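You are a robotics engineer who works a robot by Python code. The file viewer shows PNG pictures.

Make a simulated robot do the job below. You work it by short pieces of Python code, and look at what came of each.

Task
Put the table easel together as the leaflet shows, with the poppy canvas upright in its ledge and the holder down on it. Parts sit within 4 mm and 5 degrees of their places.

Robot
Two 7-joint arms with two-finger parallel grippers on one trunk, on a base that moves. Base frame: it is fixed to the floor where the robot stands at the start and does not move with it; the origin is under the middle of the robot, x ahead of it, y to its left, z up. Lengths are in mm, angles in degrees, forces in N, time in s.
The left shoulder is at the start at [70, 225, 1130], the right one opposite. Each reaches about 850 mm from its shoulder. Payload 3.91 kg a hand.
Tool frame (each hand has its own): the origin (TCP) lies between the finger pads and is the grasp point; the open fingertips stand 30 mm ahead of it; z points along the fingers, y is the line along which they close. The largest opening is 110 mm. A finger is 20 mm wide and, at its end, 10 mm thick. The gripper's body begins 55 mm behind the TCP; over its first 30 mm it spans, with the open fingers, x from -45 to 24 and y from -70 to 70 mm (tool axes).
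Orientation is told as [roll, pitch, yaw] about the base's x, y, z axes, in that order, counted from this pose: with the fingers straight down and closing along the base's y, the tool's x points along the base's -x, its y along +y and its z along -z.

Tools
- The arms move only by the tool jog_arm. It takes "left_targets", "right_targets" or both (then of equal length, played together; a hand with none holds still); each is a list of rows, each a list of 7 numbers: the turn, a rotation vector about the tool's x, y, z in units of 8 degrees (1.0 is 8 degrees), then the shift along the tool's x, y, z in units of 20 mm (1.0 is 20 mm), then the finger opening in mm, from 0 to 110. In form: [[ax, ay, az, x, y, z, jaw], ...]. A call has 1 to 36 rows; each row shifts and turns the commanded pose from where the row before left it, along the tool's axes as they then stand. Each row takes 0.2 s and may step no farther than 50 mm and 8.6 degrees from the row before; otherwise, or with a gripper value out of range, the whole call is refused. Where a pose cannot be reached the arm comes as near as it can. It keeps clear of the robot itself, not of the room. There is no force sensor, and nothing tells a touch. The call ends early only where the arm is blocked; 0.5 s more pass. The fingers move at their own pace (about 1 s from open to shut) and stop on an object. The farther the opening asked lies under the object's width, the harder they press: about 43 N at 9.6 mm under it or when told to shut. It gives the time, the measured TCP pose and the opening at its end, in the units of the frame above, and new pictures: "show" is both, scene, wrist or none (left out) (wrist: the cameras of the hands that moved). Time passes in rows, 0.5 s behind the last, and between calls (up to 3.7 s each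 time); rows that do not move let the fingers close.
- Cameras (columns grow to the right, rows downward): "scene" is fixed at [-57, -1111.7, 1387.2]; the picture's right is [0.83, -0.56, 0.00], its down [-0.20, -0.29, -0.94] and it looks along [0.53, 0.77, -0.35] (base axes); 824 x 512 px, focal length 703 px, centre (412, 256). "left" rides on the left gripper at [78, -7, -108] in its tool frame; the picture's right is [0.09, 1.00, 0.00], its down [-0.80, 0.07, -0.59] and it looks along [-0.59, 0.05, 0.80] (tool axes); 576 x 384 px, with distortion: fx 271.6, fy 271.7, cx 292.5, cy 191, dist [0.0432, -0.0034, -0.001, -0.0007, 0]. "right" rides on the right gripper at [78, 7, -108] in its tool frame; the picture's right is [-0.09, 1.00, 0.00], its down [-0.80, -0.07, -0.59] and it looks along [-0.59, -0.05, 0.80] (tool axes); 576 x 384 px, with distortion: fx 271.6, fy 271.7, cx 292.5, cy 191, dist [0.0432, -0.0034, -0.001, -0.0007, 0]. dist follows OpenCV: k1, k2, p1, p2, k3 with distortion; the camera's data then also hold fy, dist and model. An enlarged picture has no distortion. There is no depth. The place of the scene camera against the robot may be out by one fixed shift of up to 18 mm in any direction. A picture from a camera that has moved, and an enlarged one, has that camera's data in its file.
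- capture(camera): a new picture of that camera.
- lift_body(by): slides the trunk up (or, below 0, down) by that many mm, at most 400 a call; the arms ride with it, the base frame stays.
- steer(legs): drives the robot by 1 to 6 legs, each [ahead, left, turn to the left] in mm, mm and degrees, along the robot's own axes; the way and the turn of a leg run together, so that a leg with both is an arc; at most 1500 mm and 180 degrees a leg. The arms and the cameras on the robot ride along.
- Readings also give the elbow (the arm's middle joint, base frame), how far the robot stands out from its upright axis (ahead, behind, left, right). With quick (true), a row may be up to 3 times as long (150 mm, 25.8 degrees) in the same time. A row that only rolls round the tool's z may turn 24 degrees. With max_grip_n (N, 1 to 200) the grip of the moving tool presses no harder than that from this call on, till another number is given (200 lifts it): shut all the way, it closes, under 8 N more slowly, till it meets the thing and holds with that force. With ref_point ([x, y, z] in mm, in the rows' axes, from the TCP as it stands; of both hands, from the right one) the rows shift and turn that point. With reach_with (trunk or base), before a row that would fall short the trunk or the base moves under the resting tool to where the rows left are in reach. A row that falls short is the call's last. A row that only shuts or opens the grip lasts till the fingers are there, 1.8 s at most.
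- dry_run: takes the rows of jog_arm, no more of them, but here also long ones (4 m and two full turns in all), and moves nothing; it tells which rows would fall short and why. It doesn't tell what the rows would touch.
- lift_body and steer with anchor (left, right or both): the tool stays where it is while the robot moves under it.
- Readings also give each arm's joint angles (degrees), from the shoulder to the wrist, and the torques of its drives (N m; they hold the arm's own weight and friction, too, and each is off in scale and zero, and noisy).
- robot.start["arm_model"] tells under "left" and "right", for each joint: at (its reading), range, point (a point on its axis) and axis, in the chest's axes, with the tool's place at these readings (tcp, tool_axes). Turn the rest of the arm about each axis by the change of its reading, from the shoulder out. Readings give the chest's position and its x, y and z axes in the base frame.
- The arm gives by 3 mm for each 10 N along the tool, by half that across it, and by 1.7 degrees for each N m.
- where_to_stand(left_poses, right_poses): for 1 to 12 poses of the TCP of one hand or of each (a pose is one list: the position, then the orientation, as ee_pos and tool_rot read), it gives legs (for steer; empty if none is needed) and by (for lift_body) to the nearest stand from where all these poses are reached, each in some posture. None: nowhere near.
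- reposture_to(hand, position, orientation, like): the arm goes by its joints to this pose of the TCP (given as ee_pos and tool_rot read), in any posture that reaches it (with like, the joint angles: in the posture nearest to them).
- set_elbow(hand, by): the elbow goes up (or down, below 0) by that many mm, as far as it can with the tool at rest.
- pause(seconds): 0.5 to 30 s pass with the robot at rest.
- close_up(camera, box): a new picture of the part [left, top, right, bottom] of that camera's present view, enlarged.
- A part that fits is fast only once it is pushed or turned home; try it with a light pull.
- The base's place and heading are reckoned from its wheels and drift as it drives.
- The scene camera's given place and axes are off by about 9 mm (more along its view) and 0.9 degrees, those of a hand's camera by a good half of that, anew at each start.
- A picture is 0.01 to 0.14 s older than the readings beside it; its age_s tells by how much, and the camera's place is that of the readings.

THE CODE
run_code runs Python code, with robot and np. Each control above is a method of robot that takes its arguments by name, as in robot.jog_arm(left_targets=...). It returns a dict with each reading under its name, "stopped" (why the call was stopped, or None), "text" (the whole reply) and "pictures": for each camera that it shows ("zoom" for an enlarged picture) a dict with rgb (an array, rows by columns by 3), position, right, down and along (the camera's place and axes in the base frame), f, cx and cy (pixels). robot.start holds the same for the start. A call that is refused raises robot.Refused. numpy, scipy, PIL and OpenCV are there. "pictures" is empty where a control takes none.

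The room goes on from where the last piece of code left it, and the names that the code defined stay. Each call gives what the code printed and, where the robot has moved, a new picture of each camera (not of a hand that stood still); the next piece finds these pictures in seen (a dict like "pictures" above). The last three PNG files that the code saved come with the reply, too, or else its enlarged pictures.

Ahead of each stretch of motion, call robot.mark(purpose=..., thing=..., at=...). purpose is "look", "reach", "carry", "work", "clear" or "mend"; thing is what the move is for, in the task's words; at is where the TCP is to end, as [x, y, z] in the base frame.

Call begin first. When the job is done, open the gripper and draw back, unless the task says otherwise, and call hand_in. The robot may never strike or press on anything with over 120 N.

Request:
begin()

```text
The code runs in /workdir/runs/start0.
clock: 0.0
left_ee_pos: [508.7, 162.1, 1118.3]
left_tool_rot: [0.0, 0.0, 0.1]
left_finger_gap: 110.3
left_joint angles: [145.3, 19.5, -129.6, 83.8, -83.7, 51.8, 138.3]
left_joint torques: [16.54, -0.99, 6.09, -6.27, 0.02, 0.02, 0.2]
left_elbow: [243.9, 312.5, 1359.5]
right_ee_pos: [360.9, -259.6, 1100.5]
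right_tool_rot: [0.0, -0.1, -0.1]
right_finger_gap: 109.9
right_joint angles: [-3.6, 137.0, 34.1, 122.8, -78.7, 52.2, 145.1]
right_joint torques: [5.94, 3.96, 3.16, -8.08, 0.06, 0.08, 0.03]
right_elbow: [100.2, -424.5, 1357.1]
trunk travel left (down, up): [-625.0, 315.0]
robot x, y, heading: [-2.1, 0.4, -0.2]
stands out: [561.0, 265.0, 390.0, 501.0]
chest position: [4.1, -1.6, 1128.7]
chest axes: [[1.0, 0.0, -0.0034], [0.0, 1.0, 0.0006], [0.0034, -0.0006, 1.0]]
at 0 s; pictures: scene, right, left
```

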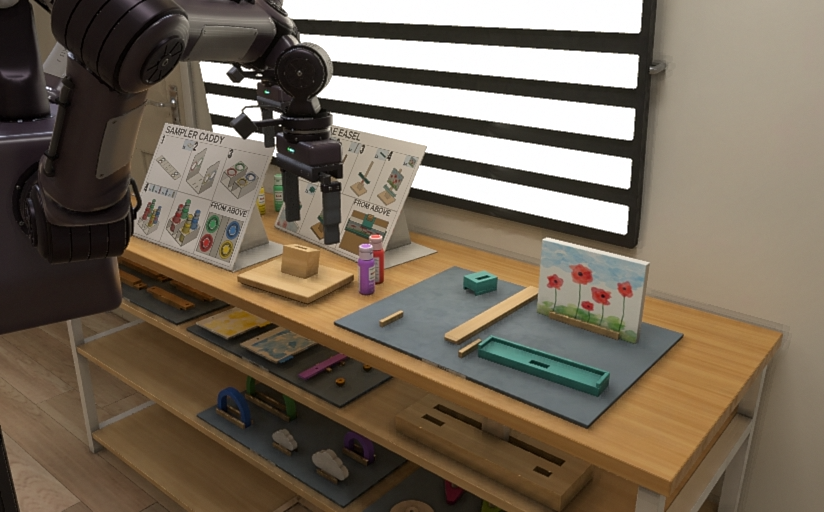

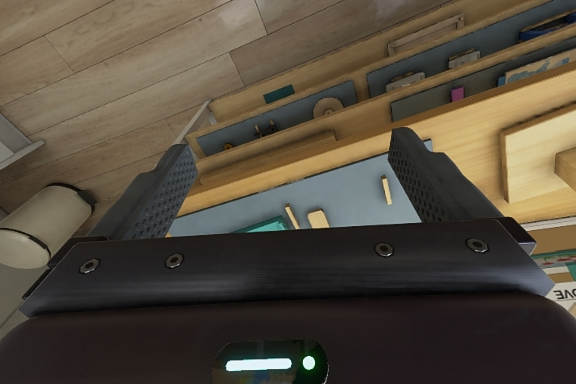

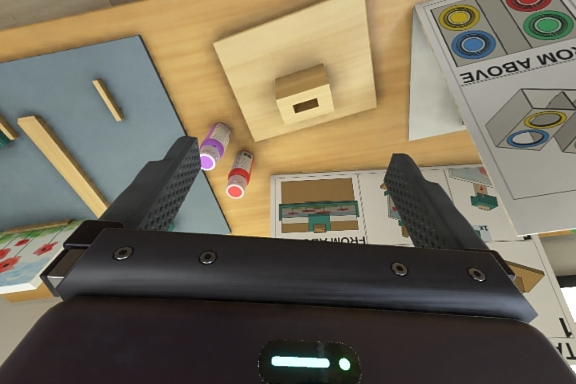

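```python
import json
from PIL import Image
s=robot.start
print({k:v for k,v in s.items() if k not in('pictures','text')})
for c,p in s['pictures'].items():
    print(c,{k:v for k,v in p.items() if k!='rgb'})
Z={}
def zoom(cam,box,name=None):
    r=robot.close_up(camera=cam,box=box)
    p=r['pictures']['zoom']
    if name:
        Z[name]=p
        Image.fromarray(p['rgb']).save(name+'.png')
    return p
p=zoom('scene',[270,110,450,280],'leaf')
print(p['rgb'].shape,{k:v for k,v in p.items() if k!='rgb'})
p=zoom('scene',[420,230,690,420],'parts')
p=zoom('scene',[220,210,420,340],'base')
```

```text
{'stopped': None, 'clock': 0.0, 'left_ee_pos': [508.7, 162.1, 1118.3], 'left_tool_rot': [0.0, 0.0, 0.1], 'left_finger_gap': 110.3, 'left_joint angles': [145.3, 19.5, -129.6, 83.8, -83.7, 51.8, 138.3], 'left_joint torques': [16.54, -0.99, 6.09, -6.27, 0.02, 0.02, 0.2], 'left_elbow': [243.9, 312.5, 1359.5], 'right_ee_pos': [360.9, -259.6, 1100.5], 'right_tool_rot': [0.0, -0.1, -0.1], 'right_finger_gap': 109.9, 'right_joint angles': [-3.6, 137.0, 34.1, 122.8, -78.7, 52.2, 145.1], 'right_joint torques': [5.94, 3.96, 3.16, -8.08, 0.06, 0.08, 0.03], 'right_elbow': [100.2, -424.5, 1357.1], 'trunk travel left (down, up)': [-625.0, 315.0], 'robot x, y, heading': [-2.1, 0.4, -0.2], 'stands out': [561.0, 265.0, 390.0, 501.0], 'chest position': [4.1, -1.6, 1128.7], 'chest axes': [[1.0, 0.0, -0.0034], [0.0, 1.0, 0.0006], [0.0034, -0.0006, 1.0]], 'arm_model': {'left': {'at': [145.34, 19.51, -129.62, 83.75, -83.73, 51.81, 138.32], 'range': [[-66.0, 170.0], [-23.0, 147.0], [-147.0, 147.0], [2.0, 144.0], [-84.0, 84.0], [-115.0, 115.0], [-172.0, 172.0]], 'point': [[66.2, 155.7, 0.3], [66.2, 225.7, 0.3], [114.2, 255.8, 70.2], [239.6, 311.5, 230.4], [455.5, 124.4, 228.2], [499.8, 163.5, 182.1], [500.1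, 163.5, 127.1]], 'axis': [[0.0, -1.0, 0.0006], [-0.8245, 0.0003, 0.5659], [-0.5334, -0.3344, -0.7769], [0.5146, 0.6007, -0.6119], [-0.4572, -0.4115, -0.7884], [-0.6648, 0.747, -0.0044], [-0.0059, 0.0006, 1.0]], 'slides': [False, False, False, False, False, False, False], 'tcp': [500.9, 163.4, -7.9], 'tool_axes': [[-1.0, 0.0002, -0.0059], [0.0002, 1.0, -0.0006], [0.0059, -0.0006, -1.0]]}, 'right': {'at': [-3.62, 136.98, 34.13, 122.84, -78.72, 52.18, 145.07], 'range': [[-66.0, 170.0], [-23.0, 147.0], [-147.0, 147.0], [2.0, 144.0], [-84.0, 84.0], [-115.0, 115.0], [-172.0, 172.0]], 'point': [[66.2, -154.3, 0.5], [66.2, -224.3, 0.6], [70.1, -285.7, 66.3], [96.3, -420.7, 226.3], [302.8, -224.0, 208.8], [351.6, -258.1, 163.2], [352.0, -258.2, 108.2]], 'axis': [[0.0, -1.0, 0.0006], [-0.9982, 0.0, 0.0598], [0.0437, -0.6818, 0.7302], [-0.5263, 0.6056, 0.5969], [0.4973, -0.3503, 0.7937], [0.5735, 0.8192, 0.0022], [0.0064, -0.0017, -1.0]], 'slides': [False, False, False, False, False, False, False], 'tcp': [352.8, -258.4, -26.8], 'tool_axes': [[-1.0, 0.0011, -0.0064], [0.0011, 1.0, -0.0017], [0.0064, -0.0017, -1.0]]}}}
scene {'position': array([  -57. , -1111.7,  1387.2]), 'right': array([ 0.8254, -0.5646,  0.    ]), 'down': array([-0.1966, -0.2874, -0.9374]), 'along': array([ 0.5293,  0.7737, -0.3483]), 'f': 703.4, 'cx': 412.0, 'cy': 256.0, 'age_s': 0.094}
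right {'position': array([ 282.7, -252.8, 1208.5]), 'right': array([ 0.0887,  0.996 , -0.0013]), 'down': array([ 0.8014, -0.0706,  0.5939]), 'along': array([ 0.5914, -0.0537, -0.8045]), 'f': 271.6, 'cx': 292.5, 'cy': 191.0, 'fy': 271.7, 'dist': array([ 0.0432, -0.0034, -0.001 , -0.0007,  0.    ]), 'model': 'radial', 'age_s': 0.093}
left {'position': array([ 430.4,  154.5, 1226.2]), 'right': array([-8.760e-02,  9.961e-01, -2.000e-04]), 'down': array([0.8009, 0.0705, 0.5947]), 'along': array([ 0.5923,  0.0519, -0.804 ]), 'f': 271.6, 'cx': 292.5, 'cy': 191.0, 'fy': 271.7, 'dist': array([ 0.0432, -0.0034, -0.001 , -0.0007,  0.    ]), 'model': 'radial', 'age_s': 0.091}
(512, 824, 3) {'position': array([  -57. , -1111.7,  1387.2]), 'right': array([ 0.8254, -0.5646,  0.    ]), 'down': array([-0.1966, -0.2874, -0.9374]), 'along': array([ 0.5293,  0.7737, -0.3483]), 'f': 2118.3, 'cx': 568.6, 'cy': 439.7, 'age_s': 0.094}
at 0 s; pictures: leaf.png, parts.png, base.png
```

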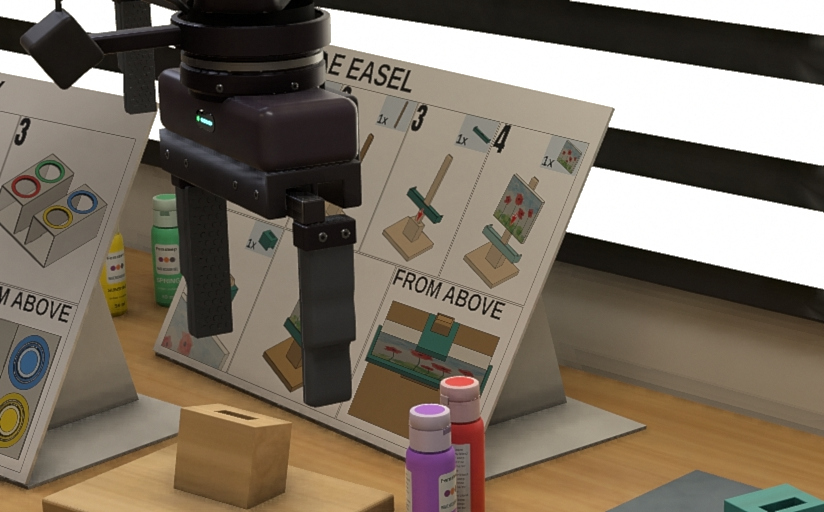

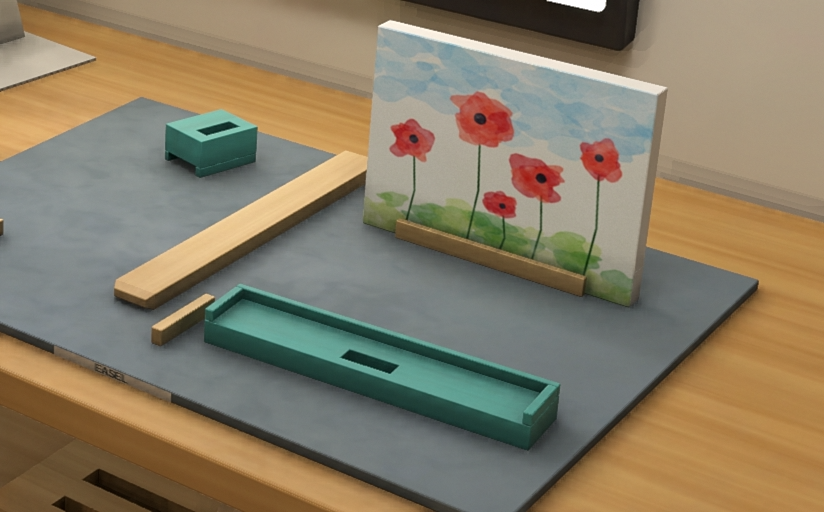

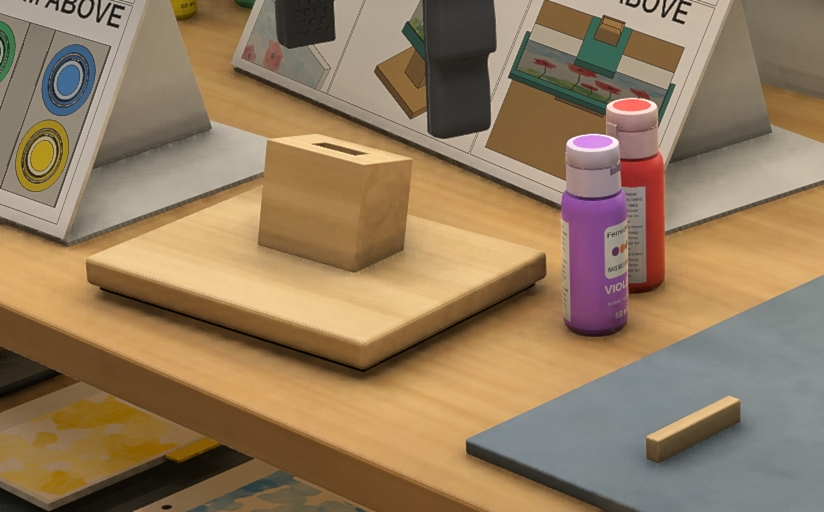

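```python
p=zoom('scene',[335,140,425,215],'l1')
p=zoom('left',[260,160,576,384],'l2')
p=zoom('left',[260,160,400,260],'l3')
```

```text
at 0 s; pictures: l1.png, l2.png, l3.png
```

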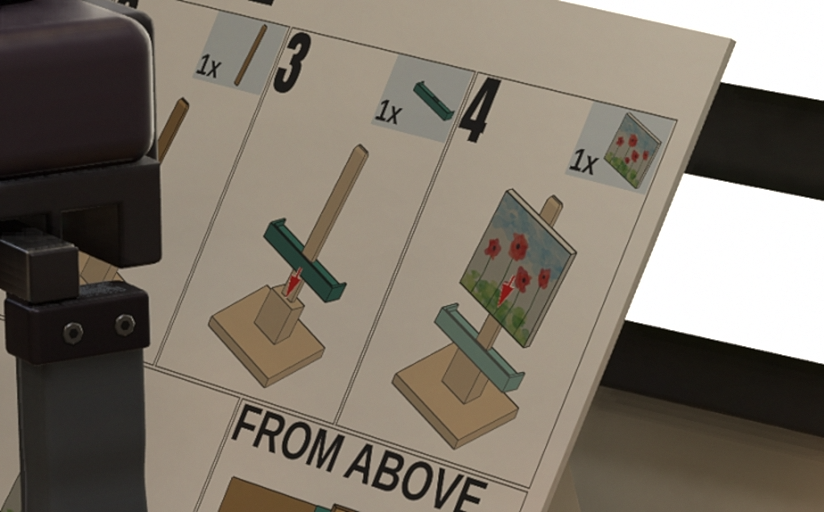

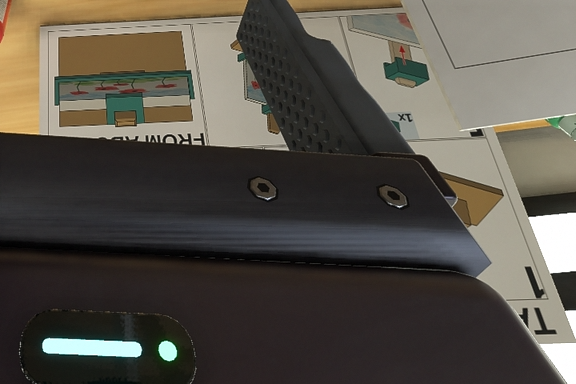

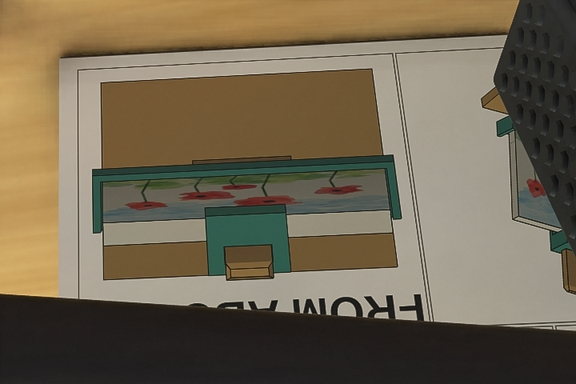

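```python
p=zoom('left',[200,0,400,150],'Lbase')
p=zoom('left',[0,20,200,230],'Lparts')
p=zoom('right',[180,130,440,250],'Rparts')
```

```text
at 0 s; pictures: Lbase.png, Lparts.png, Rparts.png
```

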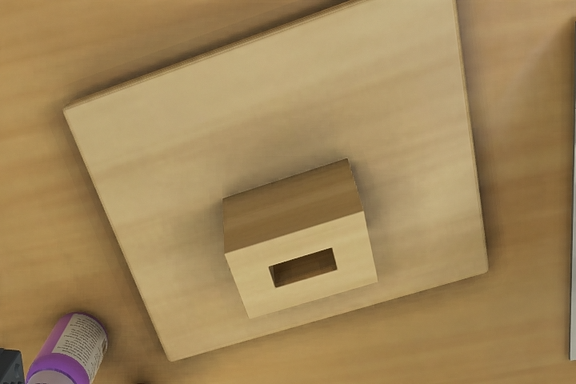

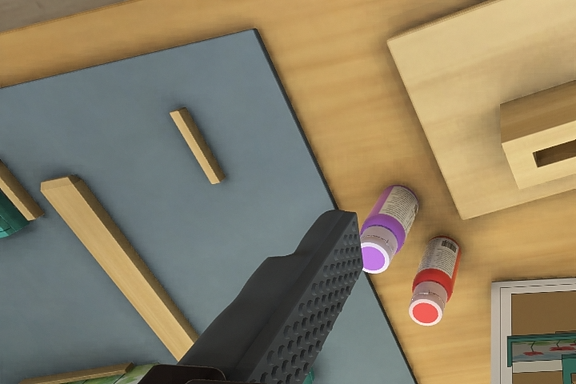

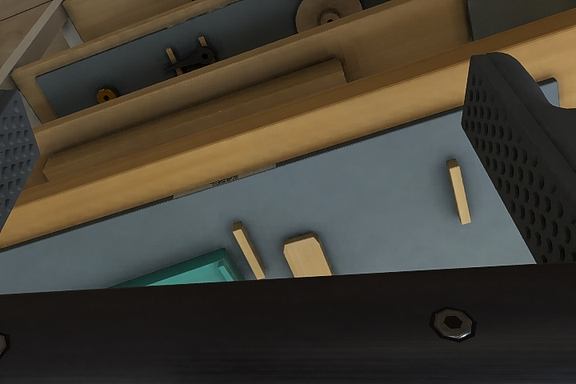

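```python
p=zoom('scene',[440,255,530,310],'Sholder')
p=zoom('scene',[465,320,625,410],'Sledge')
p=zoom('scene',[232,225,362,310],'Sbase')
```

```text
at 0 s; pictures: Sholder.png, Sledge.png, Sbase.png
```

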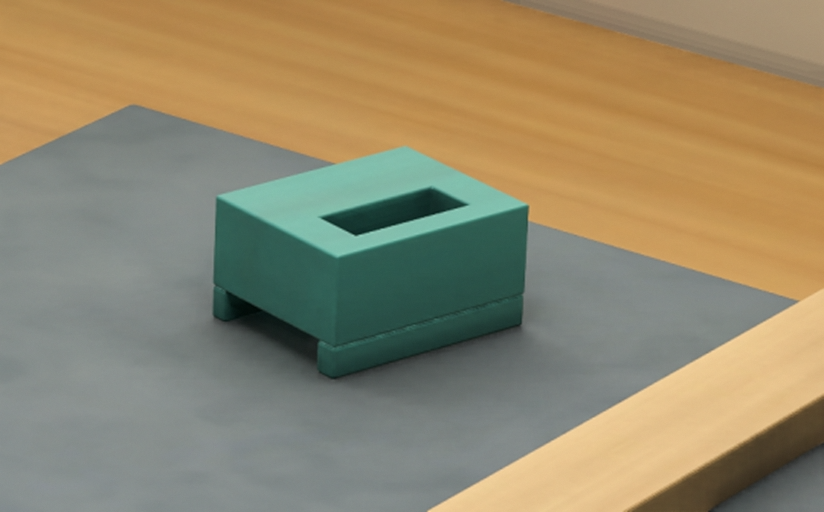

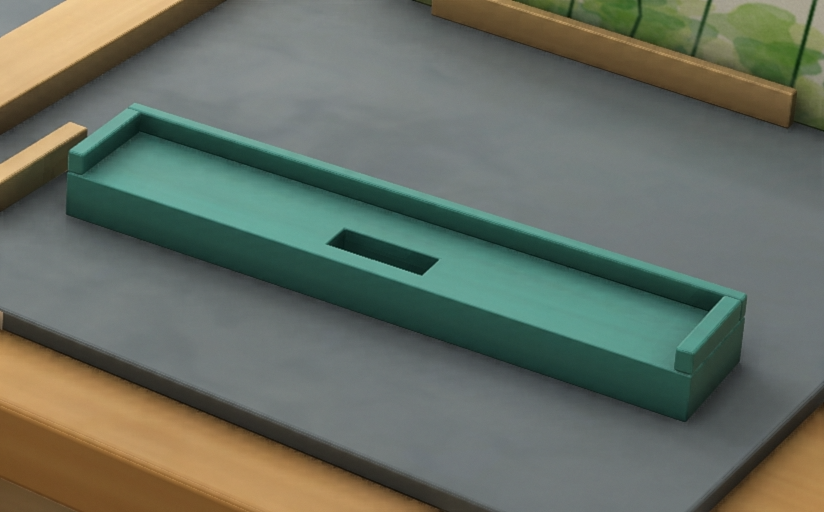

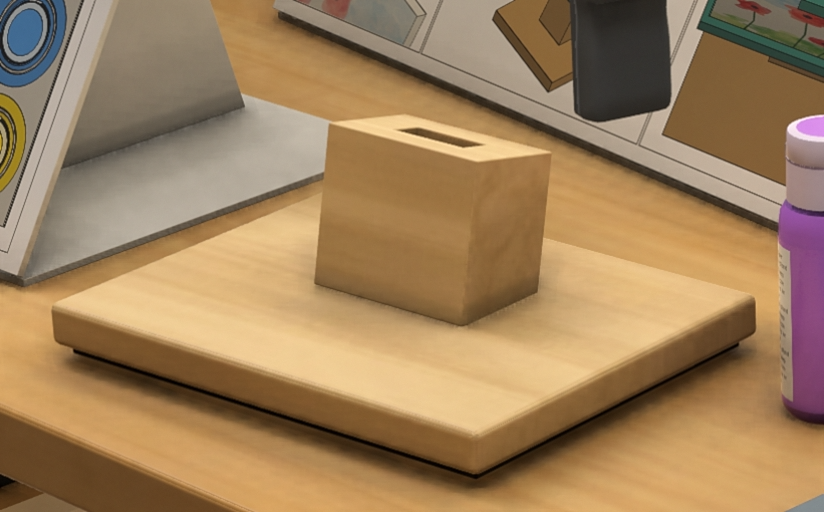

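```python
import cv2
from scipy.spatial.transform import Rotation as Rot
np.set_printoptions(precision=1,suppress=True,linewidth=160)
def ray(p,uv):
    u,v=uv
    if 'dist' in p and p.get('dist') is not None:
        K=np.array([[p['f'],0,p['cx']],[0,p.get('fy',p['f']),p['cy']],[0,0,1]])
        x,y=cv2.undistortPoints(np.array([[[u,v]]],float),K,np.array(p['dist'],float))[0,0]
    else:
        x=(u-p['cx'])/p['f'];y=(v-p['cy'])/p.get('fy',p['f'])
    d=x*np.array(p['right'])+y*np.array(p['down'])+np.array(p['along'])
    return np.array(p['position'],float),d/np.linalg.norm(d)
def onz(p,uv,z):
    o,d=ray(p,uv);return o+d*(z-o[2])/d[2]
def tri(*obs):
    A=np.zeros((3,3));b=np.zeros(3);rs=[ray(p,uv) for p,uv in obs]
    for o,d in rs:
        M=np.eye(3)-np.outer(d,d);A+=M;b+=M@o
    X=np.linalg.solve(A,b)
    return X,np.array([np.linalg.norm(np.cross(X-o,d)) for o,d in rs])
def proj(p,X):
    X=np.atleast_2d(X)-p['position']
    c=np.stack([X@p['right'],X@p['down'],X@p['along']],1)
    x=c[:,0]/c[:,2];y=c[:,1]/c[:,2]
    if p.get('dist') is not None:
        k1,k2,p1,p2,k3=p['dist'];r2=x*x+y*y;k=1+k1*r2+k2*r2*r2+k3*r2**3
        x,y=x*k+2*p1*x*y+p2*(r2+2*x*x),y*k+p1*(r2+2*y*y)+2*p2*x*y
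    return np.stack([p['cx']+p['f']*x,p['cy']+p.get('fy',p['f'])*y],1)
pairs={'plFR':((476,436),(64,109)),'plBR':((755,296),(170,361)),'tFL':((329,124),(362,211)),'tFR':((476,161),(224,252)),'tBR':((551,153),(249,317)),'tBL':((404,114),(377,282)),'bFL':((315,283),(348,158)),'bFR':((464,325),(222,199))}
for k,(a,b) in pairs.items():
    print(k,*tri((Z['Sbase'],a),(Z['Lbase'],b)))
print('mat corner',*tri((Z['base'],(467,440)),(Z['Lparts'],(256,28))))
print('stick',*tri((Z['base'],(652,437)),(Z['Lparts'],(175,111)),(Z['Rparts'],(452,167))))
print('stick',*tri((Z['base'],(736,399)),(Z['Lparts'],(216,183)),(Z['Rparts'],(465,223))))
print('mast',*tri((Z['parts'],(129,291)),(Z['Lparts'],(55,181)),(Z['Rparts'],(299,240))))
print('violet',*tri((Z['base'],(593,142)),(Z['Lparts'],(373,259))))
print('red',*tri((Z['base'],(632,105)),(Z['Lparts'],(426,313))))
```

```text
plFR [495.7  58.5 825.7] [2.2 2.2]
plBR [630.4 111.8 826.9] [0.9 0.9]
tFL [515.3 205.9 887.4] [2.4 2.4]
tFR [540.6 143.6 886.9] [1.4 1.4]
tBR [575.9 157.7 878.3] [1. 1.]
tBL [550.2 219.9 880.2] [2.1 2.1]
bFL [504.6 203.  830.2] [2.4 2.4]
bFR [531.1 139.3 829.5] [1.9 1.9]
mat corner [499.6 -39.5 810. ] [1. 1.]
stick [ 559.6 -114.4  819.9] [5.2 4.1 6.8]
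stick [617.  -98.5 819.4] [4.2 3.4 5.7]
mast [ 626.8 -235.6  817.3] [4.6 4.9 6.8]
violet [628.   55.5 907.3] [0.1 0.1]
red [673.8  92.1 908.1] [0.3 0.3]
at 0 s; pictures: none, as the robot has not moved
```

```python
zm=809
def vert(p,bot,top,z0):
    B=onz(p,bot,z0)
    o,d=ray(p,top)
    t=((B-o)[:2]@d[:2])/(d[:2]@d[:2]);return B,(o+t*d)[2]-z0
P=Z['Sledge']
print('ledge near-left',vert(P,(66,213),(67,172),zm))
print('ledge near-right',vert(P,(686,421),(691,375),zm))
print('ledge far-right',vert(P,(741,362),(746,297),zm))
for n,uv in dict(h1=(328,244),h2=(345,229),h3=(439,260),h4=(422,275),a=(67,172),b=(691,375),c=(744,318),inner=(140,131)).items(): print(n,onz(P,uv,zm+16))
P=Z['Sholder']
print('holder',vert(P,(213,319),(217,197),zm),vert(P,(334,379),(339,257),zm),vert(P,(522,323),(528,206),zm))
print(vert(P,(334,379),(334,346),zm))
for n,uv in dict(A=(217,197),B=(339,257),C=(528,206),D=(406,147),h1=(319,216),h2=(356,236),h3=(470,205),h4=(432,186)).items(): print(n,onz(P,uv,zm+29))
P=Z['parts']
print('canvas',vert(P,(364,222),(378,26),zm),vert(P,(632,305),(661,94),zm))
print('canvas top',[onz(P,uv,zm+140) for uv in [(378,26),(661,94),(667,88),(387,20)]])
print('rail',vert(P,(396,236),(396,221),zm),vert(P,(583,295),(584,279),zm))
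print('mast',[onz(P,uv,zm+10) for uv in [(116,282),(146,298),(347,151),(372,159)]])
print('stick2',[onz(P,uv,zm+10) for uv in [(157,330),(212,297)]])
P=Z['Sbase']
print('plate',[onz(P,uv,826) for uv in [(52,304),(476,436),(755,296)]], vert(P,(476,477),(476,436),803))
print('slot',[onz(P,uv,883) for uv in [(396,130),(463,147),(483,144),(417,127)]])
P=Z['Lbase']
print('slot',[onz(P,uv,883) for uv in [(269,266),(332,248),(337,269),(275,288)]])
p=zoom('scene',[430,270,550,365],'Smast')
p=zoom('scene',[525,230,665,350],'Scanv')
```

```text
ledge near-left (array([ 636.2, -297.1,  809. ]), np.float64(15.206582043020717))
ledge near-right (array([ 706.8, -500.8,  809. ]), np.float64(15.707104792069117))
ledge far-right (array([ 746.6, -487.2,  809. ]), np.float64(22.528295268446982))
h1 [ 672.5 -382.2  825. ]
h2 [ 683.7 -378.1  825. ]
h3 [ 694.2 -409.4  825. ]
h4 [ 683.  -413.2  825. ]
a [ 635.1 -298.1  825. ]
b [ 706.4 -501.2  825. ]
c [ 745.2 -487.6  825. ]
inner [ 674.  -289.3  825. ]
holder (array([797. , -53.4, 809. ]), np.float64(30.073745041318602)) (array([798.1, -95.6, 809. ]), np.float64(29.52520923833083)) (array([853.8, -95.1, 809. ]), np.float64(28.816961325662874))
(array([798.1, -95.6, 809. ]), np.float64(8.015328969404436))
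A [798.8 -51.5 838. ]
B [799.1 -94.7 838. ]
C [853.6 -95.5 838. ]
D [854.2 -51.9 838. ]
h1 [810.7 -73.4 838. ]
h2 [810.  -87.4 838. ]
h3 [843.1 -87.6 838. ]
h4 [843.5 -73.9 838. ]
canvas (array([ 844.8, -223.8,  809. ]), np.float64(149.37510981211153)) (array([ 899.7, -417.4,  809. ]), np.float64(148.74214153771288))
canvas top [array([ 864.9, -204.7,  949. ]), array([ 920.2, -404.6,  949. ]), array([ 932.2, -399.8,  949. ]), array([ 879.5, -198.8,  949. ])]
rail (array([ 847.1, -253.8,  809. ]), np.float64(11.612970163460432)) (array([ 884.5, -389.6,  809. ]), np.float64(11.733408978642046))
mast [array([ 628. , -215.1,  819. ]), array([ 630.3, -244.5,  819. ]), array([ 909.3, -137.1,  819. ]), array([ 914.1, -159.5,  819. ])]
stick2 [array([ 609.2, -283. ,  819. ]), array([ 666.6, -267.6,  819. ])]
plate [array([421. , 246.9, 826. ]), array([492.8,  57.5, 826. ]), array([630.2, 113. , 826. ])] (array([500. ,  74.7, 803. ]), np.float64(14.89270094909159))
slot [array([534.5, 197.8, 883. ]), array([546.1, 168.3, 883. ]), array([553.3, 167.1, 883. ]), array([542. , 196.4, 883. ])]
slot [array([548.1, 165.1, 883. ]), array([536.8, 194.4, 883. ]), array([546.7, 198.2, 883. ]), array([558.8, 169. , 883. ])]
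at 0 s; pictures: Smast.png, Scanv.png
```

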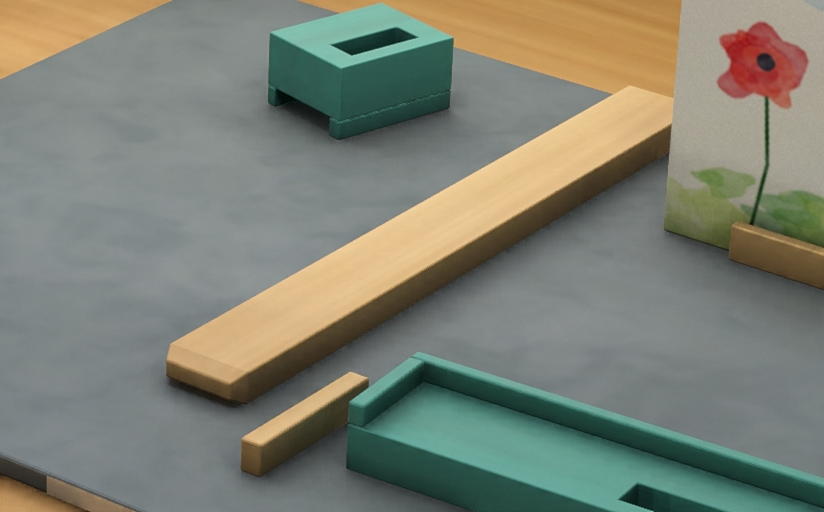

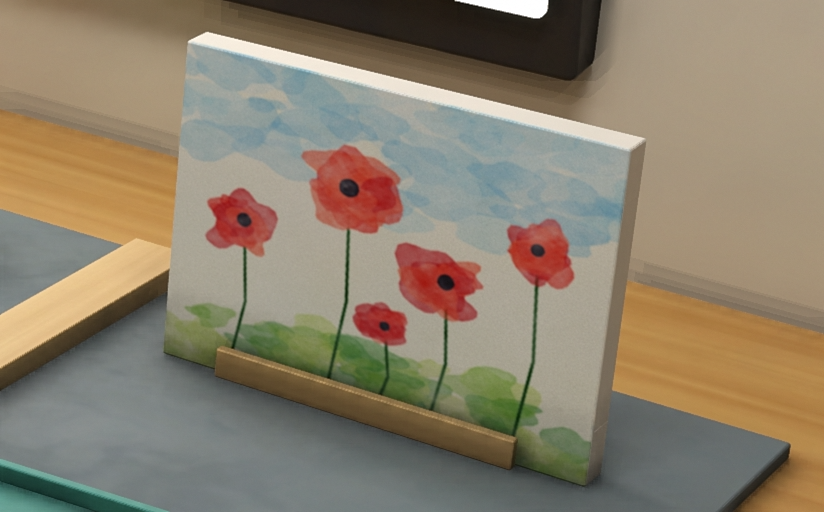

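```python
S0=robot.start['pictures']['scene'];R0=robot.start['pictures']['right'];L0=robot.start['pictures']['left']
th=np.radians(15.5);U=np.array([np.cos(th),np.sin(th),0]);W=np.array([-np.sin(th),np.cos(th),0]);EZ=np.array([0,0,1.])
def uw(X):X=np.array(X);return np.array([X@U,X@W,X[2]])
def xyz(u,w,z):return u*U+w*W+z*EZ
print('edge',[uw(onz(S0,uv,804)) for uv in [(130,249),(300,322),(674,484),(782,334),(660,298)]])
print('mat',[uw(onz(S0,uv,809)) for uv in [(334,322),(587,420),(684,334),(456,266)]])
print('caddy leaflet',[uw(onz(S0,uv,804)) for uv in [(237,272),(283,252),(133,235)]])
print('easel leaflet',[uw(onz(S0,uv,804)) for uv in [(383,269),(438,252),(275,228)]])
print('R edge',[uw(onz(R0,uv,804)) for uv in [(200,188),(380,136),(560,85)]])
print('R floor',[uw(onz(R0,uv,0)) for uv in [(0,0),(100,0),(288,0),(400,0),(575,0),(210,101)]])
for n,uv,w in [('easel top',(427,146),None),('caddy top',(274,149),None)]:
    for z in (980,1000,1020,1040): print(n,uw(onz(S0,uv,z)))
AM=robot.start['arm_model']
RD=np.array([[-1,0,0],[0,1,0],[0,0,-1.]])
def rpy2R(r):return Rot.from_euler('xyz',r,degrees=True).as_matrix()@RD
def R2rpy(R):return Rot.from_matrix(R@RD.T).as_euler('xyz',degrees=True)
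def fk(hand,q,full=False):
    m=AM[hand];R=np.eye(3);t=np.zeros(3);pts=[];axs=[]
    for i in range(7):
        a=np.array(m['axis'][i]);a/=np.linalg.norm(a);p=np.array(m['point'][i])
        pts.append(R@p+t);axs.append(R@a)
        Ri=Rot.from_rotvec(a*np.radians(q[i]-m['at'][i])).as_matrix()
        t=t+R@(p-Ri@p);R=R@Ri
    T=R@np.array(m['tcp'])+t;RT=R@np.array(m['tool_axes']).T
    return (T,RT,np.array(pts),np.array(axs)) if full else (T,RT)
print(fk('right',AM['right']['at'],True))
p=zoom('scene',[0,100,300,512],'Sbody')
```

```text
edge [array([441.3, 514.6, 804. ]), array([ 435.7, -113.8,  804. ]), array([ 426.5, -835.5,  804. ]), array([ 971.5, -827.8,  804. ]), array([ 986.9, -592.8,  804. ])]
mat [array([ 470.2, -170.9,  809. ]), array([ 479.4, -687.2,  809. ]), array([ 845.3, -693.5,  809. ]), array([ 852.5, -171.7,  809. ])]
caddy leaflet [array([516.4, 189.3, 804. ]), array([668.5, 211.8, 804. ]), array([502.1, 608.3, 804. ])]
easel leaflet [array([741.1, -48.8, 804. ]), array([910. , -74.7, 804. ]), array([776.7, 372.9, 804. ])]
R edge [array([ 418.6, -580.5,  804. ]), array([ 431. , -254.9,  804. ]), array([443.7, -11.2, 804. ])]
R floor [array([  -99. , -1302.8,     0. ]), array([  11.2, -978.1,    0. ]), array([ 236.4, -349.6,    0. ]), array([380.1,  24.8,   0. ]), array([608.9, 588.8,   0. ]), array([ 450.1, -801.6,   -0. ])]
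easel top [1206.9  201.5  980. ]
easel top [1130.3  139.7 1000. ]
easel top [1053.7   77.9 1020. ]
easel top [ 977.2   16.2 1040. ]
caddy top [896.8 504.4 980. ]
caddy top [ 835.5  427.7 1000. ]
caddy top [ 774.1  351.1 1020. ]
caddy top [ 712.8  274.4 1040. ]
(array([ 352.8, -258.4,  -26.8]), array([[-1.,  0.,  0.],
       [ 0.,  1., -0.],
       [-0., -0., -1.]]), array([[  66.2, -154.3,    0.5],
       [  66.2, -224.3,    0.6],
       [  70.1, -285.7,   66.3],
       [  96.3, -420.7,  226.3],
       [ 302.8, -224. ,  208.8],
       [ 351.6, -258.1,  163.2],
       [ 352. , -258.2,  108.2]]), array([[ 0. , -1. ,  0. ],
       [-1. ,  0. ,  0.1],
       [ 0. , -0.7,  0.7],
       [-0.5,  0.6,  0.6],
       [ 0.5, -0.4,  0.8],
       [ 0.6,  0.8,  0. ],
       [ 0. , -0. , -1. ]]))
at 0 s; pictures: Sbody.png
```

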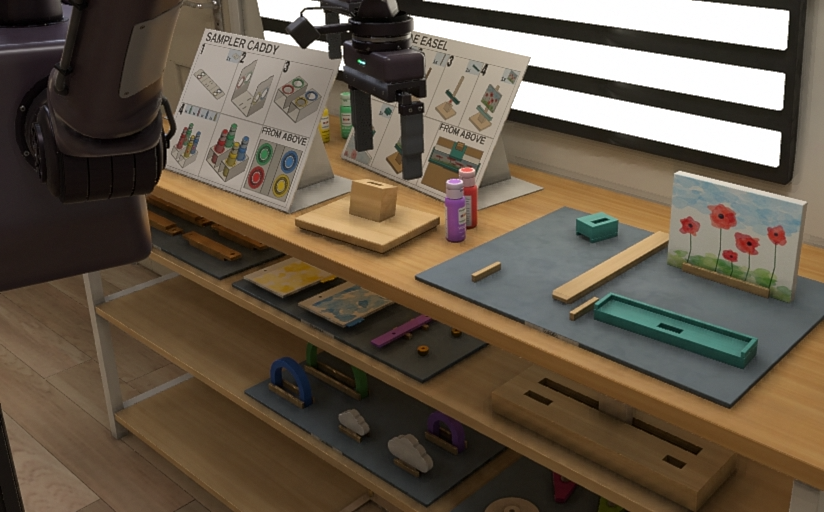

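```python
from scipy.optimize import least_squares
import time
def unit(v):v=np.array(v,float);return v/np.linalg.norm(v)
def Rzx(z,x):
    z=unit(z);x=unit(np.array(x)-z*(np.array(x)@z));return np.stack([x,np.cross(z,x),z],1)
cs=lambda a:np.cos(np.radians(a));sn=lambda a:np.sin(np.radians(a))
def hd(a):return np.array([cs(a),sn(a),0])
def rodr(a,t):
    K=np.array([[0,-a[2],a[1]],[a[2],0,-a[0]],[-a[1],a[0],0]]);return np.eye(3)+np.sin(t)*K+(1-np.cos(t))*K@K
MA={h:(np.array([unit(a) for a in AM[h]['axis']]),np.array(AM[h]['point']),np.array(AM[h]['at']),np.array(AM[h]['range']),np.array(AM[h]['tcp']),np.array(AM[h]['tool_axes']).T) for h in AM}
def fk(hand,q):
    A,Pn,at,rg,tcp,ta=MA[hand];R=np.eye(3);t=np.zeros(3);pts=np.zeros((7,3));axs=np.zeros((7,3))
    for i in range(7):
        pts[i]=R@Pn[i]+t;axs[i]=R@A[i]
        Ri=rodr(A[i],np.radians(q[i]-at[i]));t=t+R@(Pn[i]-Ri@Pn[i]);R=R@Ri
    return R@tcp+t,R@ta,pts,axs
def rv(R):
    return cv2.Rodrigues(R)[0][:,0]
def ik(hand,T,R,q0,it=60,center=0.0):
    rg=MA[hand][3];q=np.array(q0,float);mid=rg.mean(1);half=(rg[:,1]-rg[:,0])/2
    for k in range(it):
        t,r,pts,axs=fk(hand,q)
        e=np.r_[(T-t)/200,rv(R@r.T)]
        J=np.vstack([np.cross(axs,t-pts).T/200,axs.T])
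        if np.linalg.norm(e)<2e-3 and (center==0 or k>it-12):break
        free=np.ones(7,bool)
        for _ in range(3):
            Jf=J*free;Ji=Jf.T@np.linalg.inv(Jf@Jf.T+1e-3*np.eye(6));dq=Ji@e
            if center and k<it-12:
                g=-((q-mid)/half)**7;dq=dq+(np.eye(7)-Ji@Jf)@(g*free)*center
            dq*=min(1,0.35/ (np.abs(dq).max()+1e-9))
            qn=q+np.degrees(dq);bad=((qn<rg[:,0])&(q<=rg[:,0]+1e-6))|((qn>rg[:,1])&(q>=rg[:,1]-1e-6))
            if not (bad&free).any():break
            free&=~bad
        q=np.clip(qn,rg[:,0],rg[:,1])
    t,r,pts,axs=fk(hand,q)
    return q,np.linalg.norm(np.r_[(T-t)/200,rv(R@r.T)])*200,np.minimum(q-rg[:,0],rg[:,1]-q).min(),pts[3]
O=np.array([548,182,883.]);hb=21.5;tl=11
b=hd(hb);l=hd(hb+90);m=sn(tl)*b+cs(tl)*EZ;n=cs(tl)*b-sn(tl)*EZ
def poses(a=30,be=35,ga=25,de=35):
    P={}
    P['mast_pick']=(xyz(660,-389,839),Rzx(-cs(a)*EZ+sn(a)*U,-U))
    Rm=Rzx(cs(a)*n-sn(a)*m,m)
    P['mast_hov']=(O+m*200-n*22,Rm);P['mast_in']=(O+m*135-n*22,Rm)
    ll=hd(19.2+90);Lc=np.array([690,-392,840.])
    P['ledge_pick']=(Lc+ll*55,Rzx(-cs(be)*EZ-sn(be)*ll,-ll))
    Rl=Rzx(-cs(be)*m+sn(be)*l,l)
    P['ledge_hov']=(O+m*295-l*55-n*11,Rl);P['ledge_in']=(O+m*31-l*55-n*11,Rl)
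    P['canv_pick']=(xyz(760,-600,965),Rzx(-cs(ga)*EZ+sn(ga)*W,W))
    P['canv_in']=(O+m*172-l*60-n*15,Rzx(-cs(ga)*m+sn(ga)*l,l))
    P['hold_pick']=(np.array([826,-60,845.]),Rzx(-cs(de)*EZ-sn(de)*hd(90),-hd(90)))
    Rh=Rzx(-cs(de)*m+sn(de)*n,n)
    P['hold_hov']=(O+m*300-n*22,Rh);P['hold_in']=(O+m*195-n*22,Rh)
    return P
def tochest(T,R,st):
    u,w,h,z=st;c=xyz(u,w,z)+hd(h)*4;Rc=rodr(EZ,np.radians(h));return Rc.T@(T-c),Rc.T@R
rng=np.random.default_rng(0)
def best(hand,T,R,st,N=5):
    t,r=tochest(T,R,st);rg=MA[hand][3];res=[]
    for k in range(N):
        q0=MA[hand][2] if k==0 else rng.uniform(rg[:,0],rg[:,1])
        q,e,mg,el=ik(hand,t,r,q0,it=50,center=0.4)
        res.append((mg if e<2 else -e,q,el))
    return max(res,key=lambda x:x[0])
t0=time.time()
st=(120,-230,15.5,1130)
for k,(T,R) in poses().items():
    print(k,*best('right',T,R,st,8))
print(time.time()-t0)
P=poses()
print(robot.where_to_stand(right_poses=[list(map(float,np.r_[T,R2rpy(R)])) for T,R in P.values()])['text'])
```

```text
mast_pick 0.0 [-66.  145.8  48.1 110.2 -47.9 -18.8 160.6] [ 305.6 -380.8   93.6]
mast_hov -24.173401835647017 [  60.7  -23.   -62.7   85.     3.8 -102.6 -122.2] [ 305.8  -90.7 -122.5]
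mast_in -5.922735844029539 [  59.   -23.   -72.5   81.7   20.1 -102.  -129.3] [ 300.   -89.5 -131.9]
ledge_pick -22.42782071242539 [-66.  147.   48.  112.1 -84.   -3.9  68.6] [ 308.6 -375.2   94.9]
ledge_hov -80.207362424983 [ 103.   -23.    62.6    2.   -55.2 -106.   172. ] [ 339.6 -123.3   74.3]
ledge_in 21.99411621008951 [  97.3   -1.  -100.7   72.   -49.2   30.5  -97.5] [ 363.7 -199.3   35.8]
canv_pick 4.001229239118004 [  89.3   29.2 -143.     7.3   72.6  105.   -42.1] [ 333.7 -360.2  -17.9]
canv_in 10.361730923478724 [ 122.5  -12.6 -112.9   57.5  -48.9   60.4  -89.9] [ 313.4 -140.5  149.8]
hold_pick -29.665787034499846 [ 79.3 -23.  147.    2.   14.5  95.4 142.2] [ 338.9 -117.1  -67. ]
hold_hov -84.6208967550507 [ 157.6  -23.  -124.2   66.6  -43.7   60.5   10.8] [178.6 -91.7 245.8]
hold_in -37.682485961401724 [119.  -23.  -85.5  58.  -84.    2.7 -13.8] [299.7 -88.6 132.6]
4.03663444519043
legs: [[225.0, -225.0, 0.0], [0.0, 0.0, 60.0]]
by: 100.0
at 0 s; pictures: scene
```

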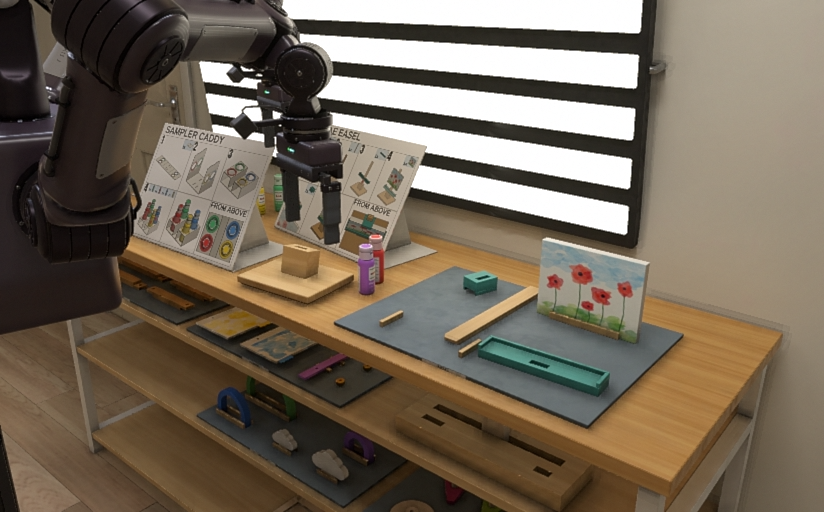

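```python
import os;print(os.cpu_count())
def bfk(hand,Q):
    A,Pn,at,rg,tcp,ta=MA[hand];N=len(Q);R=np.tile(np.eye(3),(N,1,1));t=np.zeros((N,3));pts=np.zeros((N,7,3));axs=np.zeros((N,7,3))
    for i in range(7):
        a=A[i];K=np.array([[0,-a[2],a[1]],[a[2],0,-a[0]],[-a[1],a[0],0]])
        pts[:,i]=R@Pn[i]+t;axs[:,i]=R@a
        an=np.radians(Q[:,i]-at[i])[:,None,None];Ri=np.eye(3)+np.sin(an)*K+(1-np.cos(an))*(K@K)
        t=t+np.einsum('nij,nj->ni',R,Pn[i]-Ri@Pn[i]);R=R@Ri
    return R@tcp+t,R@ta,pts,axs
# semi-analytic: geometry at zero
for h in('right','left'):
    t,r,pts,axs=fk(h,np.zeros(7));print(h,t,r.round(2),pts,axs.round(2),sep='\n')
```

```text
2
right
[  69.  -224.7 -849.5]
[[-1. -0.  0.]
 [-0.  1. -0.]
 [-0. -0. -1.]]
[[  66.2 -154.3    0.5]
 [  66.2 -224.3    0.6]
 [  66.5 -224.3  -89.4]
 [  87.2 -224.4 -299.4]
 [  68.2 -224.6 -584.5]
 [  68.5 -224.6 -659.5]
 [  68.6 -224.6 -714.5]]
[[ 0. -1.  0.]
 [-1. -0. -0.]
 [ 0. -0. -1.]
 [ 0. -1.  0.]
 [-1.  0. -0.]
 [-0. -1.  0.]
 [ 0. -0. -1.]]
left
[  69.1  225.1 -849.7]
[[-1. -0.  0.]
 [-0.  1. -0.]
 [-0. -0. -1.]]
[[  66.2  155.7    0.3]
 [  66.2  225.7    0.2]
 [  66.5  225.7  -89.8]
 [  87.2  225.6 -299.7]
 [  68.2  225.3 -584.7]
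 [  68.4  225.3 -659.7]
 [  68.6  225.2 -714.7]]
[[ 0. -1.  0.]
 [ 1. -0.  0.]
 [-0.  0.  1.]
 [ 0. -1.  0.]
 [ 1.  0.  0.]
 [ 0. -1.  0.]
 [-0.  0.  1.]]
at 0 s; pictures: none, as the robot has not moved
```

```python
RG=np.array(AM['right']['range'])
G7,G6=np.meshgrid(np.radians(np.arange(-171,172,6.)),np.radians(np.arange(-115,116,5.)),indexing='ij')
ea=np.array([21.,-300.]);fa=np.array([-19.,-285.]);La=np.linalg.norm(ea);Lf=np.linalg.norm(fa)
def ikall(hand,T,R):
    sg=1 if hand=='right' else -1
    S=np.array([66.2,-224.3 if sg==1 else 225.7,0.5])
    F=R@RD  # link frame, identity at zero
    v=F.T@(S-(T-190*R[:,2]))  # shoulder seen from wrist, link7 axes
    if np.linalg.norm(v)>665:return np.zeros((0,7))
    def ev(q7,q6):
        a=-sg*q7;c,s=np.cos(a),np.sin(a)
        x=c*v[0]-s*v[1];y=s*v[0]+c*v[1];z=v[2]
        c,s=np.cos(-q6),np.sin(-q6)
        x5=c*x+s*z;z5=-s*x+c*z-75
        D2=x5**2+y**2+z5**2
        cc=(D2-La**2-Lf**2)/(2*La*Lf);ok=np.abs(cc)<=1
        q4=np.arccos(np.clip(cc,-1,1))+np.arctan2(21,300)+np.arctan2(19,285)
        c,s=np.cos(q4),np.sin(q4)
        sx=19+(c*(-21)+s*300);sz=285+(-s*(-21)+c*300)
        return np.where(ok,x5-sx,np.nan),q4,y,z5,sz
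    f=ev(G7,G6)[0]
    i,j=np.nonzero(f[:,:-1]*f[:,1:]<0)
    i2,j2=np.nonzero(f[:-1]*f[1:]<0)
    q7=np.r_[G7[i,j],G7[i2,j2]+np.radians(6)*f[i2,j2]/(f[i2,j2]-f[i2+1,j2])]
    q6=np.r_[G6[i,j]+np.radians(5)*f[i,j]/(f[i,j]-f[i,j+1]),G6[i2,j2]]
    if len(q7)==0:return np.zeros((0,7))
    _,q4,y,z5,sz=ev(q7,q6)
    a5=np.arctan2(y*np.sign(sz),z5*np.sign(sz));q5=-sg*a5
    def RR(ax,a):
        c,s=np.cos(a),np.sin(a);M=np.zeros((len(a),3,3));i,j=(ax+1)%3,(ax+2)%3
        M[:,ax,ax]=1;M[:,i,i]=c;M[:,j,j]=c;M[:,i,j]=-s;M[:,j,i]=s;return M
    M=F@np.transpose(RR(1,-q4)@RR(0,a5)@RR(1,-q6)@RR(2,-sg*q7),(0,2,1))
    bx=np.arcsin(np.clip(-M[:,1,2],-1,1));ay=np.arctan2(M[:,0,2],M[:,2,2]);cz=np.arctan2(M[:,1,0],M[:,1,1])
    q1=-ay;q2=-sg*bx;q3=-sg*cz
    Q=np.degrees(np.vstack([np.stack([q1,q2,q3,q4,q5,q6,q7],1),np.stack([q1+np.pi,np.pi-q2,q3+np.pi,q4,q5,q6,q7],1)]))
    Q[:,:3]=(Q[:,:3]+180)%360-180
    return Q
def marg(Q):return np.minimum(Q-RG[:,0],RG[:,1]-Q).min(-1)
for h in('right','left'):
    t,r,_,_=fk(h,MA[h][2]);Q=ikall(h,t,r);k=np.abs(Q-MA[h][2]).max(1).argmin();print(Q[k],MA[h][2],len(Q))
    print(np.abs(bfk(h,Q)[0]-t).max())
def bm(hand,T,R,st):
    Q=ikall(hand,*tochest(T,R,st))
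    return marg(Q).max() if len(Q) else -99
t0=time.time()
for k,(T,R) in poses().items():print(k,bm('right',T,R,st),bm('left',T,R,st))
print(time.time()-t0)
```

```text
[ -7.4 133.6  39.7 122.1 -84.4  50.  143.8] [ -3.6 137.   34.1 122.8 -78.7  52.2 145.1] 74
1.5693429777125836
[ 144.1   20.5 -127.1   83.   -86.5   50.   137. ] [ 145.3   19.5 -129.6   83.8  -83.7   51.8  138.3] 198
2.9279135358078667
mast_pick 23.633697278957555 9.568168135862038
mast_hov -5.5639982876213026 7.199566275985006
mast_in -1.2735317887414226 2.7654248335942384
ledge_pick 5.130678564467587 12.47710477736544
ledge_hov 13.066290090280887 -12.35235631789709
ledge_in 22.138078211194056 2.8986754190151345
canv_pick -3.0433136823133964 -99
canv_in 11.355637590367138 -3.490760741471462
hold_pick -99 7.578862346297967
hold_hov -18.338356051038545 5.944758803369609
hold_in -16.657008318368923 14.423303530372877
0.025055885314941406
at 0 s; pictures: none, as the robot has not moved
```

```python
def Fr(x,z):  # frame with x, z axes
    return Rzx(z,x)
# part frames: x = back (n), y = left (l), z = up (m)
RE=np.stack([n,l,m],1)
def tool_in(axis,tilt,cam):
    # hand body leans toward +axis by tilt; cam=+1: camera on the +axis side
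    a=np.array(axis,float);z=-cs(tilt)*EZ-sn(tilt)*a
    return Rzx(z,cam*(cs(tilt)*a-sn(tilt)*EZ))
EX=np.array([1.,0,0]);EY=np.array([0,1.,0])
def yawR(a):return rodr(EZ,np.radians(a))
VAR={}
# mast (origin bottom)
V=[]
for flip in(1,-1):
  Rp=np.stack([-flip*EZ,np.cross(-U,-flip*EZ),-U],1);Tp=xyz(839,-389,815)
  for a in(0,15,30,45):
    for cam in(1,-1):
      z=cs(a)*flip*EX-sn(a)*EZ;Rt=Rzx(z,cam*EZ);g=np.array([0,0,170.])-z*24
      V.append(((flip,a,cam),[(Tp+Rp@g,Rp@Rt),(Tp+Rp@g+EZ*60,Rp@Rt),(O+RE@(g+[0,0,20]),RE@Rt),(O+RE@(g+[0,0,-48]),RE@Rt)]))
VAR['mast']=V
V=[]
for side in(1,-1):
  for a,off in((0,85),(15,70),(30,55),(45,45)):
    for cam in(1,-1):
      Rt=tool_in(EY*side,a,cam);g=np.array([-11,side*off,30.]);Rp=yawR(199.2);Tp=np.array([683.3,-395.7,809])
      V.append(((side,a,cam),[(Tp+Rp@g,Rp@Rt),(Tp+Rp@g+EZ*60,Rp@Rt),(O+RE@(g+[0,0,265]),RE@Rt),(O+RE@(g+[0,0,130]),RE@Rt),(O+RE@g,RE@Rt)]))
VAR['ledge']=V
V=[]
for side in(1,-1):
  for a,off in((0,80),(20,65),(40,60),(60,85)):
    for cam in(1,-1):
      Rt=tool_in(EY*side,a,cam);g=np.array([0,side*off,150.]);Rp=yawR(15.8);Tp=np.array([879,-318.5,809])
      V.append(((side,a,cam),[(Tp+Rp@g,Rp@Rt),(Tp+Rp@g+EZ*40,Rp@Rt),(O+RE@(g+[-14,0,56]),RE@Rt),(O+RE@(g+[-14,0,16]),RE@Rt)]))
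VAR['canvas']=V
V=[]
for nm,ax in(('f',-EX),('b',EX),('l',EY),('r',-EY)):
  for a in(20,35,50):
    for cam in(1,-1):
      Rt=tool_in(ax,a,cam);g=np.array([-7,0,12.])-Rt[:,2]*15;Rp=yawR(-90);Tp=np.array([826.8,-80.5,817])
      V.append(((nm,a,cam),[(Tp+Rp@g,Rp@Rt),(Tp+Rp@g+EZ*50,Rp@Rt),(O+RE@(g+[0,0,270]),RE@Rt),(O+RE@(g+[0,0,166]),RE@Rt)]))
VAR['holder']=V
def evalst(st,verbose=False):
    out={}
    for part,V in VAR.items():
        res=[]
        for hand in('right','left'):
            for key,PP in V:
                mg=99
                for T,R in (PP[0],PP[2],PP[-1]):
                    mg=min(mg,bm(hand,T,R,st))
                    if mg<0:break
                res.append((round(float(mg)),hand,key))
        res.sort(key=lambda x:-x[0]);out[part]=res[:6] if verbose else res[0]
    return out
t0=time.time();RES=[]
for h in(-20,0,20,40):
    u=430-(270*cs(h)+250*abs(sn(h)))
    for w in(-400,-300,-200):
        for z in(1100,1250):
            o=evalst((u,w,15.5+h,z));RES.append(((round(u),w,h,z),o));print(RES[-1])
print(time.time()-t0)
```

```text
((91, -400, -20, 1100), {'mast': (18, 'left', (1, 45, 1)), 'ledge': (15, 'left', (-1, 15, 1)), 'canvas': (13, 'left', (1, 20, 1)), 'holder': (20, 'left', ('r', 20, 1))})
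((91, -400, -20, 1250), {'mast': (22, 'left', (1, 45, 1)), 'ledge': (23, 'left', (-1, 0, 1)), 'canvas': (24, 'left', (1, 40, 1)), 'holder': (23, 'left', ('f', 20, -1))})
((91, -300, -20, 1100), {'mast': (10, 'left', (1, 45, 1)), 'ledge': (10, 'left', (-1, 15, 1)), 'canvas': (15, 'left', (1, 40, 1)), 'holder': (12, 'left', ('r', 20, 1))})
((91, -300, -20, 1250), {'mast': (11, 'left', (1, 45, 1)), 'ledge': (18, 'left', (-1, 0, 1)), 'canvas': (27, 'left', (1, 40, 1)), 'holder': (15, 'left', ('f', 20, -1))})
((91, -200, -20, 1100), {'mast': (5, 'left', (1, 45, 1)), 'ledge': (2, 'left', (-1, 15, 1)), 'canvas': (26, 'left', (1, 60, 1)), 'holder': (7, 'left', ('f', 20, 1))})
((91, -200, -20, 1250), {'mast': (5, 'left', (1, 45, 1)), 'ledge': (5, 'left', (-1, 15, 1)), 'canvas': (36, 'left', (1, 60, 1)), 'holder': (12, 'left', ('f', 20, 1))})
((160, -400, 0, 1100), {'mast': (18, 'left', (1, 45, 1)), 'ledge': (2, 'left', (-1, 15, 1)), 'canvas': (13, 'left', (1, 40, 1)), 'holder': (16, 'left', ('f', 50, 1))})
((160, -400, 0, 1250), {'mast': (18, 'left', (1, 45, 1)), 'ledge': (12, 'left', (-1, 0, 1)), 'canvas': (20, 'left', (1, 40, 1)), 'holder': (22, 'left', ('f', 35, 1))})
((160, -300, 0, 1100), {'mast': (9, 'left', (1, 45, 1)), 'ledge': (5, 'right', (-1, 45, 1)), 'canvas': (20, 'left', (1, 60, 1)), 'holder': (10, 'left', ('f', 50, 1))})
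((160, -300, 0, 1250), {'mast': (8, 'left', (1, 45, 1)), 'ledge': (2, 'right', (-1, 30, 1)), 'canvas': (29, 'left', (1, 60, 1)), 'holder': (14, 'left', ('f', 35, 1))})
((160, -200, 0, 1100), {'mast': (8, 'right', (1, 0, 1)), 'ledge': (9, 'right', (-1, 15, 1)), 'canvas': (16, 'left', (1, 60, 1)), 'holder': (26, 'right', ('r', 50, 1))})
((160, -200, 0, 1250), {'mast': (11, 'right', (1, 15, 1)), 'ledge': (10, 'right', (-1, 15, 1)), 'canvas': (13, 'right', (-1, 20, 1)), 'holder': (29, 'right', ('r', 50, 1))})
((91, -400, 20, 1100), {'mast': (19, 'left', (1, 45, 1)), 'ledge': (1, 'right', (-1, 45, 1)), 'canvas': (23, 'right', (-1, 60, 1)), 'holder': (1, 'left', ('r', 35, 1))})
((91, -400, 20, 1250), {'mast': (21, 'left', (1, 45, 1)), 'ledge': (5, 'right', (-1, 30, 1)), 'canvas': (39, 'right', (-1, 60, 1)), 'holder': (12, 'right', ('r', 50, 1))})
((91, -300, 20, 1100), {'mast': (12, 'right', (1, 0, 1)), 'ledge': (4, 'right', (-1, 15, 1)), 'canvas': (24, 'right', (-1, 40, 1)), 'holder': (28, 'right', ('r', 50, 1))})
((91, -300, 20, 1250), {'mast': (16, 'right', (1, 15, 1)), 'ledge': (11, 'right', (-1, 15, 1)), 'canvas': (26, 'right', (-1, 60, 1)), 'holder': (36, 'right', ('r', 50, 1))})
((91, -200, 20, 1100), {'mast': (13, 'right', (1, 45, 1)), 'ledge': (8, 'right', (-1, 30, 1)), 'canvas': (19, 'right', (-1, 40, 1)), 'holder': (34, 'right', ('r', 50, 1))})
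((91, -200, 20, 1250), {'mast': (15, 'right', (1, 45, 1)), 'ledge': (13, 'right', (-1, 15, 1)), 'canvas': (14, 'right', (-1, 0, 1)), 'holder': (45, 'right', ('r', 50, 1))})
((62, -400, 40, 1100), {'mast': (13, 'right', (1, 0, -1)), 'ledge': (6, 'right', (-1, 30, 1)), 'canvas': (34, 'right', (-1, 60, 1)), 'holder': (22, 'right', ('r', 50, 1))})
((62, -400, 40, 1250), {'mast': (20, 'right', (1, 15, 1)), 'ledge': (4, 'right', (-1, 30, 1)), 'canvas': (40, 'right', (-1, 40, 1)), 'holder': (41, 'right', ('r', 50, 1))})
((62, -300, 40, 1100), {'mast': (11, 'right', (1, 30, 1)), 'ledge': (12, 'right', (-1, 30, 1)), 'canvas': (31, 'right', (-1, 40, 1)), 'holder': (27, 'right', ('r', 50, 1))})
((62, -300, 40, 1250), {'mast': (14, 'right', (1, 45, 1)), 'ledge': (16, 'right', (-1, 15, 1)), 'canvas': (34, 'right', (-1, 40, 1)), 'holder': (40, 'right', ('r', 50, 1))})
((62, -200, 40, 1100), {'mast': (11, 'right', (1, 30, 1)), 'ledge': (15, 'right', (-1, 45, 1)), 'canvas': (17, 'right', (-1, 40, 1)), 'holder': (32, 'right', ('r', 50, 1))})
((62, -200, 40, 1250), {'mast': (12, 'right', (1, 45, 1)), 'ledge': (19, 'right', (-1, 30, 1)), 'canvas': (20, 'right', (-1, 20, 1)), 'holder': (35, 'right', ('r', 50, 1))})
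5.458826303482056
at 0 s; pictures: none, as the robot has not moved
```

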